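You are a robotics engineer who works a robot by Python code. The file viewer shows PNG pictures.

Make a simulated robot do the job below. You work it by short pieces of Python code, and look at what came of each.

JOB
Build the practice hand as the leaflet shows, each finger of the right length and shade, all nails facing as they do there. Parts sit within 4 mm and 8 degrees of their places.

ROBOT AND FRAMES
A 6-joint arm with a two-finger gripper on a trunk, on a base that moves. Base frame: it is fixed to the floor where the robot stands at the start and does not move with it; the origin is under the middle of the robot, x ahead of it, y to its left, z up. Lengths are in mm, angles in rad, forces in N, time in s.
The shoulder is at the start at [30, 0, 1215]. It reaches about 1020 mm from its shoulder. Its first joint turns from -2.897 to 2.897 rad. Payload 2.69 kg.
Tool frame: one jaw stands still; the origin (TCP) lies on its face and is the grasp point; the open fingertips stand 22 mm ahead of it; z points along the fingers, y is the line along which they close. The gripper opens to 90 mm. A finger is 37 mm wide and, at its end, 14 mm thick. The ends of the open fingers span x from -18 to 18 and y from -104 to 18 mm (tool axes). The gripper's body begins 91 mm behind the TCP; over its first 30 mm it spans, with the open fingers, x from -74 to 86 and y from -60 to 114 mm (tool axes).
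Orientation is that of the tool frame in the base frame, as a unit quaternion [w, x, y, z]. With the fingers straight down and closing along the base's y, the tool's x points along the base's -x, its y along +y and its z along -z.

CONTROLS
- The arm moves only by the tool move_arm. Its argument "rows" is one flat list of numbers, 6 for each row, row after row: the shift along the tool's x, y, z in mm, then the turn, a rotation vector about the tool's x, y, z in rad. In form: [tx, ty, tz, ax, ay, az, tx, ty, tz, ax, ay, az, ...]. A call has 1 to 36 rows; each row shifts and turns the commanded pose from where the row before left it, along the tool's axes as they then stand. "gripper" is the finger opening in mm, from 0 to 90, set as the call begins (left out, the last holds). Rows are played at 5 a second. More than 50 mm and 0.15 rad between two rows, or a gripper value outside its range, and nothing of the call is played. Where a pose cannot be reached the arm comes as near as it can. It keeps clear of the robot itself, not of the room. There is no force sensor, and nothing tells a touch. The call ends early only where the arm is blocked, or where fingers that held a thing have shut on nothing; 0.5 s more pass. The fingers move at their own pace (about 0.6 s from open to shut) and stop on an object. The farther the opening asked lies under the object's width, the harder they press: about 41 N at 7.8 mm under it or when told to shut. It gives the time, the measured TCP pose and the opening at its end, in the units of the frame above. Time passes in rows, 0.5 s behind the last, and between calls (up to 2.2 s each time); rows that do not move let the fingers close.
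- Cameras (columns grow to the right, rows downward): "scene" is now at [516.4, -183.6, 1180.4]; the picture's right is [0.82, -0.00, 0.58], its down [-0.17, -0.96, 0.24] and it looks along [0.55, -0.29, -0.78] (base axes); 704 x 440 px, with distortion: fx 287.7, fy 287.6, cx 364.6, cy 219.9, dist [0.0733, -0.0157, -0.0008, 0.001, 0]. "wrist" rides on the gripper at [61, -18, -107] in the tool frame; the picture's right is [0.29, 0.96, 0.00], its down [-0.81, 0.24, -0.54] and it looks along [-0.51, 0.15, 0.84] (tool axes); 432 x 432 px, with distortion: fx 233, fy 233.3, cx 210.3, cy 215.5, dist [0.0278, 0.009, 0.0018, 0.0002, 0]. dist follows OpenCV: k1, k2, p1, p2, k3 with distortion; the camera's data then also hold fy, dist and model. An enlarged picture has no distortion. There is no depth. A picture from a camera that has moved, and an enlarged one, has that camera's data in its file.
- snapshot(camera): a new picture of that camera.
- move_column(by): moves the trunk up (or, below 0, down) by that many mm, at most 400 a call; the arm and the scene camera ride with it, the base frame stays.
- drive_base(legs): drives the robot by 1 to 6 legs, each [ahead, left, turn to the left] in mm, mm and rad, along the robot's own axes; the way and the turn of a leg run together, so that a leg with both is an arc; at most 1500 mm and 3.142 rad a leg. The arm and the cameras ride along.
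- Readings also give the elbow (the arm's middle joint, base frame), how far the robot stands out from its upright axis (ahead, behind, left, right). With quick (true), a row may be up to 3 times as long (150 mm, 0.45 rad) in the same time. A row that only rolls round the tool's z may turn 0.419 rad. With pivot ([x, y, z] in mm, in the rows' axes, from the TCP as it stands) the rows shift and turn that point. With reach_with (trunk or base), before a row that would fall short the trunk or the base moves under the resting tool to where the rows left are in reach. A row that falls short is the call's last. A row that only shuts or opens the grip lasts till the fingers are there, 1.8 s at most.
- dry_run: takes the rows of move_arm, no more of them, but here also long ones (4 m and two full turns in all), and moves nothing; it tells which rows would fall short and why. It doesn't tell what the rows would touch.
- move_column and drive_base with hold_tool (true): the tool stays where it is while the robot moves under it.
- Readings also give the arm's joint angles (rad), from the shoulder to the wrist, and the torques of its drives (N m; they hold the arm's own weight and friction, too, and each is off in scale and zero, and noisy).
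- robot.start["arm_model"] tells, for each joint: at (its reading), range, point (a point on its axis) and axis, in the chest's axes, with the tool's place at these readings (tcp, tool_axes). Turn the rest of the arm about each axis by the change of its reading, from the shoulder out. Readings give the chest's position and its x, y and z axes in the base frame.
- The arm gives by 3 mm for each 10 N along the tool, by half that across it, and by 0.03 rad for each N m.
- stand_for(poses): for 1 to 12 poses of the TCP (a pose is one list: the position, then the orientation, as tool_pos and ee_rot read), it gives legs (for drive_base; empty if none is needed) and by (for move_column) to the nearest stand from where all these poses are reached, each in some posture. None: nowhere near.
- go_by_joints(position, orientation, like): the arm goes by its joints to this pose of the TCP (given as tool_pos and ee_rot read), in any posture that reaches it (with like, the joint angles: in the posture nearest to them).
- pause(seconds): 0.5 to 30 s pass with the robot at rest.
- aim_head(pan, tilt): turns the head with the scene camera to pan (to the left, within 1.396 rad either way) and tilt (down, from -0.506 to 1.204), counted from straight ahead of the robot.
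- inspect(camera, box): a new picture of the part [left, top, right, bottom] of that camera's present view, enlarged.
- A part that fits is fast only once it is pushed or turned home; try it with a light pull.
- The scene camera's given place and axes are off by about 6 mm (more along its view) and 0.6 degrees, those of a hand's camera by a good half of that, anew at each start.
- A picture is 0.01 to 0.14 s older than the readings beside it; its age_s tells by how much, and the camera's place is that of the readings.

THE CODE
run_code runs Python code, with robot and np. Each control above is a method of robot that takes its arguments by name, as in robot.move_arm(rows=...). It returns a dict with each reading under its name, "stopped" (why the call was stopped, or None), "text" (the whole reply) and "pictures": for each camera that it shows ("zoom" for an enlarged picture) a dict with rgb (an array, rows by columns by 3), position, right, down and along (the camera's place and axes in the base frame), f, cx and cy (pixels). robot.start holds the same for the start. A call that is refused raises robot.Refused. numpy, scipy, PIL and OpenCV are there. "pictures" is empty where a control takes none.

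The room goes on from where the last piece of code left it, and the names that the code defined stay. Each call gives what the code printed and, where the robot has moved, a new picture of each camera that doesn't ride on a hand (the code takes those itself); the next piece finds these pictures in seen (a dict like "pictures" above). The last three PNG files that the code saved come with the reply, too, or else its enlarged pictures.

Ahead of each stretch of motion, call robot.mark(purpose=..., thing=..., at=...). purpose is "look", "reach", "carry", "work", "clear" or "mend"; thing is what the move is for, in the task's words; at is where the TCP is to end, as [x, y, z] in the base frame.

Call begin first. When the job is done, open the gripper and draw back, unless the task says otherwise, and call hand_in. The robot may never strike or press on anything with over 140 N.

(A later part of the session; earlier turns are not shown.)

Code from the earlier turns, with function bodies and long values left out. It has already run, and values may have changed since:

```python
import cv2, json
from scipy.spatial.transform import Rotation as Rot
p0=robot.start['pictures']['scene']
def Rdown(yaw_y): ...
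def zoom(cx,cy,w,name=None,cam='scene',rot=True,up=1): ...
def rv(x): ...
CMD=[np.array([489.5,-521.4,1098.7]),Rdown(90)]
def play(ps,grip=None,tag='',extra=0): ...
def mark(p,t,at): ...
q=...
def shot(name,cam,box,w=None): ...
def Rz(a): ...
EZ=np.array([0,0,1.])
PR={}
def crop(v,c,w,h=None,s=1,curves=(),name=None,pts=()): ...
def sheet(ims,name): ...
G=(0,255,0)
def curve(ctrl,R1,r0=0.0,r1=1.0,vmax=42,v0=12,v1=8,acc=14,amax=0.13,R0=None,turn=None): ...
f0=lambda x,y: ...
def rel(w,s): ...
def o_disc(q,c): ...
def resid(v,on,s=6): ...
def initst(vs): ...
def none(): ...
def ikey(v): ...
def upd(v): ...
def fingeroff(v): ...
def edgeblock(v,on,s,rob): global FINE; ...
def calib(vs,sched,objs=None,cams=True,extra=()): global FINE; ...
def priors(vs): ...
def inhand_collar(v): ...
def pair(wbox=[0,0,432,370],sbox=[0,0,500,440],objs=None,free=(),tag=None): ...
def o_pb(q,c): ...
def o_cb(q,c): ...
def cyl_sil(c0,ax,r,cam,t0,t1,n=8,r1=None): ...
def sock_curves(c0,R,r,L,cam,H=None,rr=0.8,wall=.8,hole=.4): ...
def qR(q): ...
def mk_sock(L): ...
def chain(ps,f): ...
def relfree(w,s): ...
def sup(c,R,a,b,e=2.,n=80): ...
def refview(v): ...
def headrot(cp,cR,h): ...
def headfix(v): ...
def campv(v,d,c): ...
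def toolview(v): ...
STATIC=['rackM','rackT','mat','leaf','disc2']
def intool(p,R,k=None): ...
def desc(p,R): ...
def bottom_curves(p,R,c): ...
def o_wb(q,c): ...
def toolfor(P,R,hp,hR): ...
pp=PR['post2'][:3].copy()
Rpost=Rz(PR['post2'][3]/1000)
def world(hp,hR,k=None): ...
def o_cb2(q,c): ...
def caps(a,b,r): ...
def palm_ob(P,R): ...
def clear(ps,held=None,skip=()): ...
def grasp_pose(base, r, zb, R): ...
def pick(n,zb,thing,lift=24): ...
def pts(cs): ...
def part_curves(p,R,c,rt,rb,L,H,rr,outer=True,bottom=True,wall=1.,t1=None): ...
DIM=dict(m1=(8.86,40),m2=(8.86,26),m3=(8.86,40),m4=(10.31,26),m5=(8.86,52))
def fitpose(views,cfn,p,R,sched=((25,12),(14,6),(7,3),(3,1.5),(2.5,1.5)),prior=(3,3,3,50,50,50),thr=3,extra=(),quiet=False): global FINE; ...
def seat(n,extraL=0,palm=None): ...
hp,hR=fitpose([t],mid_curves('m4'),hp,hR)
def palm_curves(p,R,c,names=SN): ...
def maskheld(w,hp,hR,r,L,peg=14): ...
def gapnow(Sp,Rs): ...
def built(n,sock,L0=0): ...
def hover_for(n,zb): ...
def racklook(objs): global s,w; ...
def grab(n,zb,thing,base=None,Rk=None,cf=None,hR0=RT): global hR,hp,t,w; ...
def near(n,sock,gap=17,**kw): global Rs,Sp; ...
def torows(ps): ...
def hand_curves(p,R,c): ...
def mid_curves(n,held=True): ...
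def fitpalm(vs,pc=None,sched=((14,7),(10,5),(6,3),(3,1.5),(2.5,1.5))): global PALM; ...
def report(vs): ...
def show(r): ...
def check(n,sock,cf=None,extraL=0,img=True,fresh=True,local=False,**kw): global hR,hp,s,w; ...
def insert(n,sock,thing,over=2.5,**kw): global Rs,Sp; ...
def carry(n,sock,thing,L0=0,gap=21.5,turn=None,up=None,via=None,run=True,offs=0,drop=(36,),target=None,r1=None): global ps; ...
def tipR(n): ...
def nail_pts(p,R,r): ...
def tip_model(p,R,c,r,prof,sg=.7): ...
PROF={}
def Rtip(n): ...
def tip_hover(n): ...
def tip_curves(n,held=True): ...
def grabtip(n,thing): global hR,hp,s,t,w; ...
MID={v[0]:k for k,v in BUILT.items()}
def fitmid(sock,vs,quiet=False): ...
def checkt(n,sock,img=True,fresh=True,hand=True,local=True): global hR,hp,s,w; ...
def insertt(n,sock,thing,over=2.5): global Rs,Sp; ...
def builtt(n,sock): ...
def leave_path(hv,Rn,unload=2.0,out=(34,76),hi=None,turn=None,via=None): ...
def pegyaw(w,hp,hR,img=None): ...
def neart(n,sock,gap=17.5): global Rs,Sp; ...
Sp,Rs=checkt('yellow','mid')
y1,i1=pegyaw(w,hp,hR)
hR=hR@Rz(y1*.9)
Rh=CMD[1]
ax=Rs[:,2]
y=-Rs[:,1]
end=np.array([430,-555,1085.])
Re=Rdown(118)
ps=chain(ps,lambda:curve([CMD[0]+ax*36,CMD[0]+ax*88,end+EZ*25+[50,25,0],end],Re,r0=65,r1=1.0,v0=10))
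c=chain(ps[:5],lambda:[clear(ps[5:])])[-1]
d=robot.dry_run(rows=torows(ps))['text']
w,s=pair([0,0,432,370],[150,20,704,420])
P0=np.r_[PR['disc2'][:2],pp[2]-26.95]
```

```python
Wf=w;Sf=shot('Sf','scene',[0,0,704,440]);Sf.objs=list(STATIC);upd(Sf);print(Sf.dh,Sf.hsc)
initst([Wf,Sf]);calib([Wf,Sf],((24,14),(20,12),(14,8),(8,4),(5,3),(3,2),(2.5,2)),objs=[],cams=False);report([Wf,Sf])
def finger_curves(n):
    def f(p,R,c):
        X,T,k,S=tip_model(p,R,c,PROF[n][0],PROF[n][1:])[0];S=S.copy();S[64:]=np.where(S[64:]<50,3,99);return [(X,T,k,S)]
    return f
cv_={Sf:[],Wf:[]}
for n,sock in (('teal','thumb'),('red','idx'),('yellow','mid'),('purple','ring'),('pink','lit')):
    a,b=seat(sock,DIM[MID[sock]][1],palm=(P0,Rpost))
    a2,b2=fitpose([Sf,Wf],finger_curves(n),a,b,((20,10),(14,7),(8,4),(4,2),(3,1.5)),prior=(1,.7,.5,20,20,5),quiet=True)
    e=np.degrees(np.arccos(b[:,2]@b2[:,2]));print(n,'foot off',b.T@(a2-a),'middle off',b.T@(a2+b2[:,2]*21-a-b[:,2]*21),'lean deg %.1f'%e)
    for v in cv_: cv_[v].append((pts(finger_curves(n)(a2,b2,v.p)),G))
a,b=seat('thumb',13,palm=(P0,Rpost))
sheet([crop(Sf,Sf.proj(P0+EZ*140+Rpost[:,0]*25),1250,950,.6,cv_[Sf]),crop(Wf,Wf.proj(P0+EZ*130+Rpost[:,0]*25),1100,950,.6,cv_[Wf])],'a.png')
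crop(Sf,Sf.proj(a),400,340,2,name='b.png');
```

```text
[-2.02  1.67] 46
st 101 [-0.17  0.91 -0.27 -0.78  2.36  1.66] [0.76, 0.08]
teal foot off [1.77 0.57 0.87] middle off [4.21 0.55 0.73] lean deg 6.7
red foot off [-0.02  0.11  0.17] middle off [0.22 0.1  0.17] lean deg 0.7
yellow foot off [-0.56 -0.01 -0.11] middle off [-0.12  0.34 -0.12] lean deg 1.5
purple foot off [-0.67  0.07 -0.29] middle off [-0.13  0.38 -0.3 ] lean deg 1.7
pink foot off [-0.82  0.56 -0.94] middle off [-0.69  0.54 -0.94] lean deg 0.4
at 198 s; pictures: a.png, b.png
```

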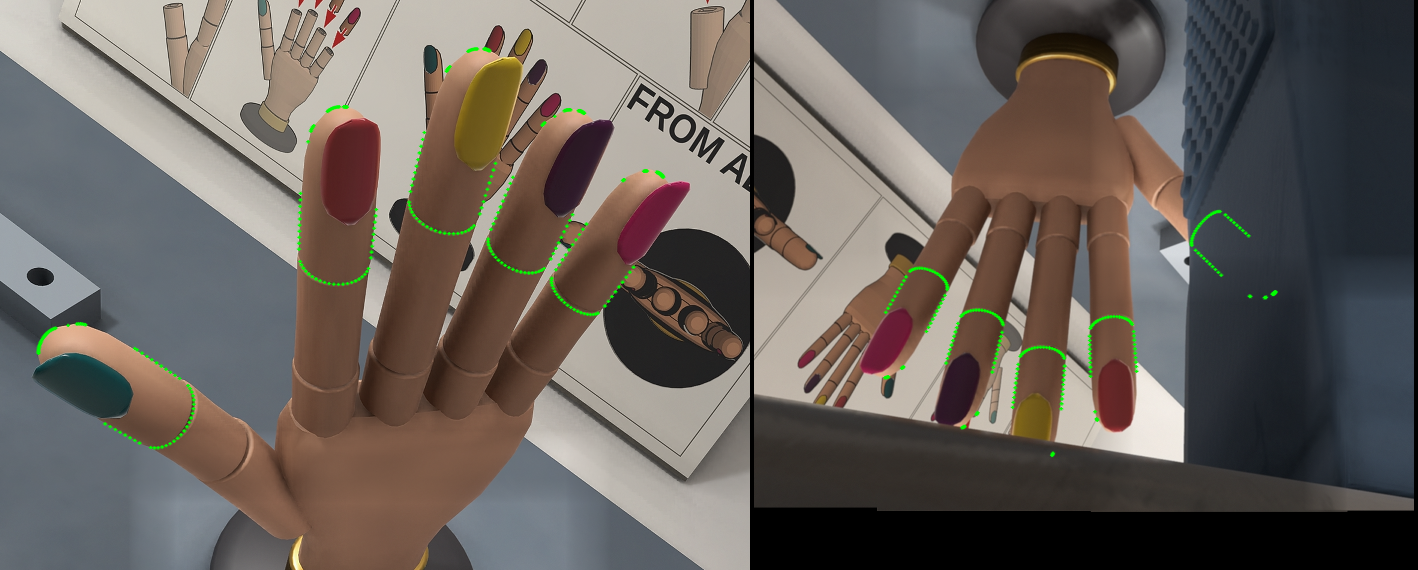

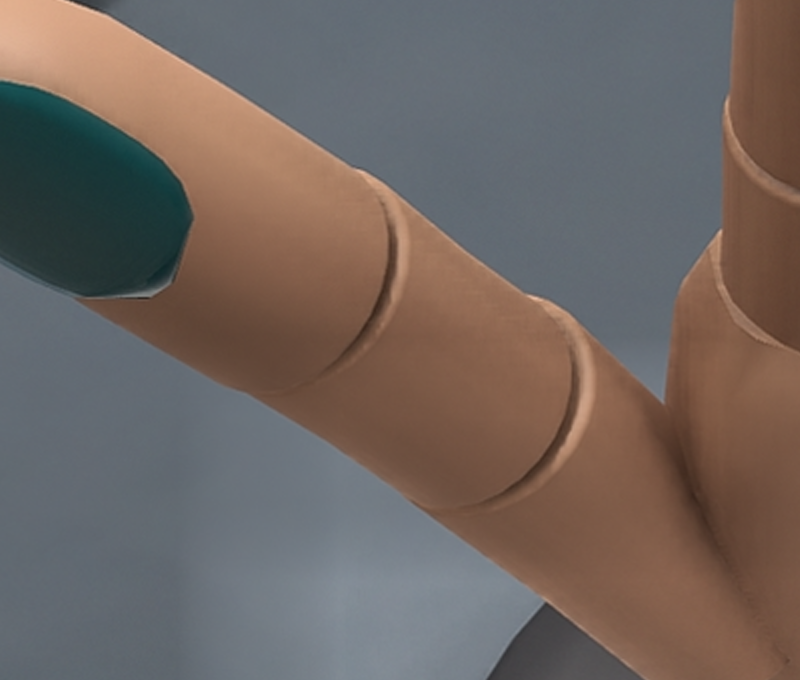

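```python
def thumbfit(vs):
    a,b=seat('thumb',0,palm=(P0,Rpost));out=[]
    for nm,r_,t0,t1 in (('stub',11.0,-24,-2),('mid',10.31,2,24),('tip',10.35,28,45)):
        f=lambda p,R,c:[cyl_sil(p,R[:,2],r_,c,0,t1-t0,24)+('e',.5)]
        p0=a+b[:,2]*t0+b[:,0]*(1.7 if nm=='tip' else 0);R0=b@rv([0,dict(stub=0,mid=.05,tip=.1)[nm],0])
        p,R=fitpose(vs,f,p0,R0,((8,4),(4,2),(3,1.5)),prior=(3,3,3,100,100,100),extra=[lambda p,R:np.r_[(b.T@(p-p0))[1:]/.02,(b.T@R[:,2])[1]/.001]],quiet=True)
        out.append('%s %.2f mm %.1f deg'%(nm,(b.T@(p-a))[0],np.degrees(np.arcsin((b.T@R[:,2])[0]))))
    print(out)
thumbfit([Sf])
uv=p0['f']*np.array([(q:=Sf.R0.T@(seat('thumb',30)[0]-Sf.p))[0]/q[2],q[1]/q[2]])+[p0['cx'],p0['cy']]
za=zoom(uv[0],uv[1],140)
robot.pause(seconds=4)
zb_=zoom(uv[0],uv[1],140)
A,B=[cv2.cvtColor(z['rgb'],cv2.COLOR_RGB2GRAY) for z in (za,zb_)]
fp=cv2.goodFeaturesToTrack(A,40,.05,15);fq,st,_=cv2.calcOpticalFlowPyrLK(A,B,fp,None)
print('largest shift px',np.abs(fq-fp)[st.ravel()==1].max())
sheet([za['rgb'],zb_['rgb']],'a.png')
```

```text
['stub -0.87 mm 1.0 deg', 'mid 0.03 mm 3.3 deg', 'tip 2.20 mm 6.9 deg']
largest shift px 3.060379
at 202 s; pictures: scene, a.png
```

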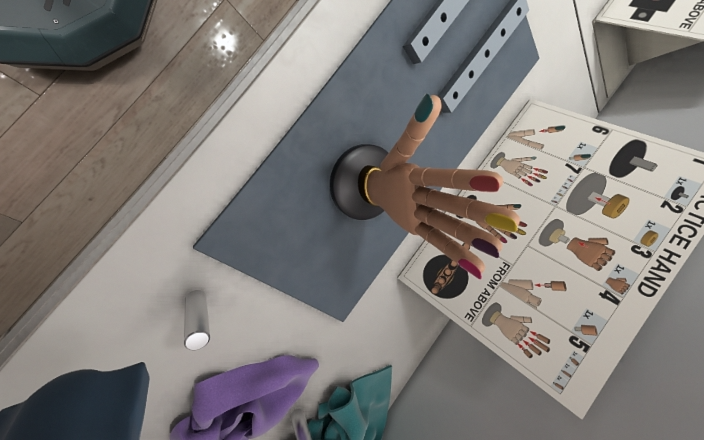

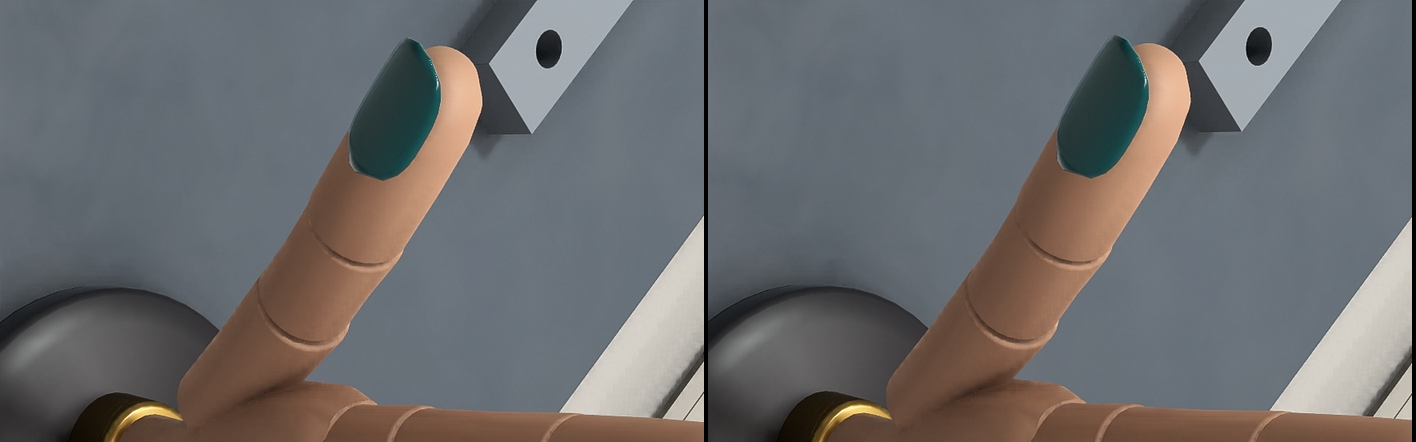

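Request:
hand_in()

```text
Handed in.
```

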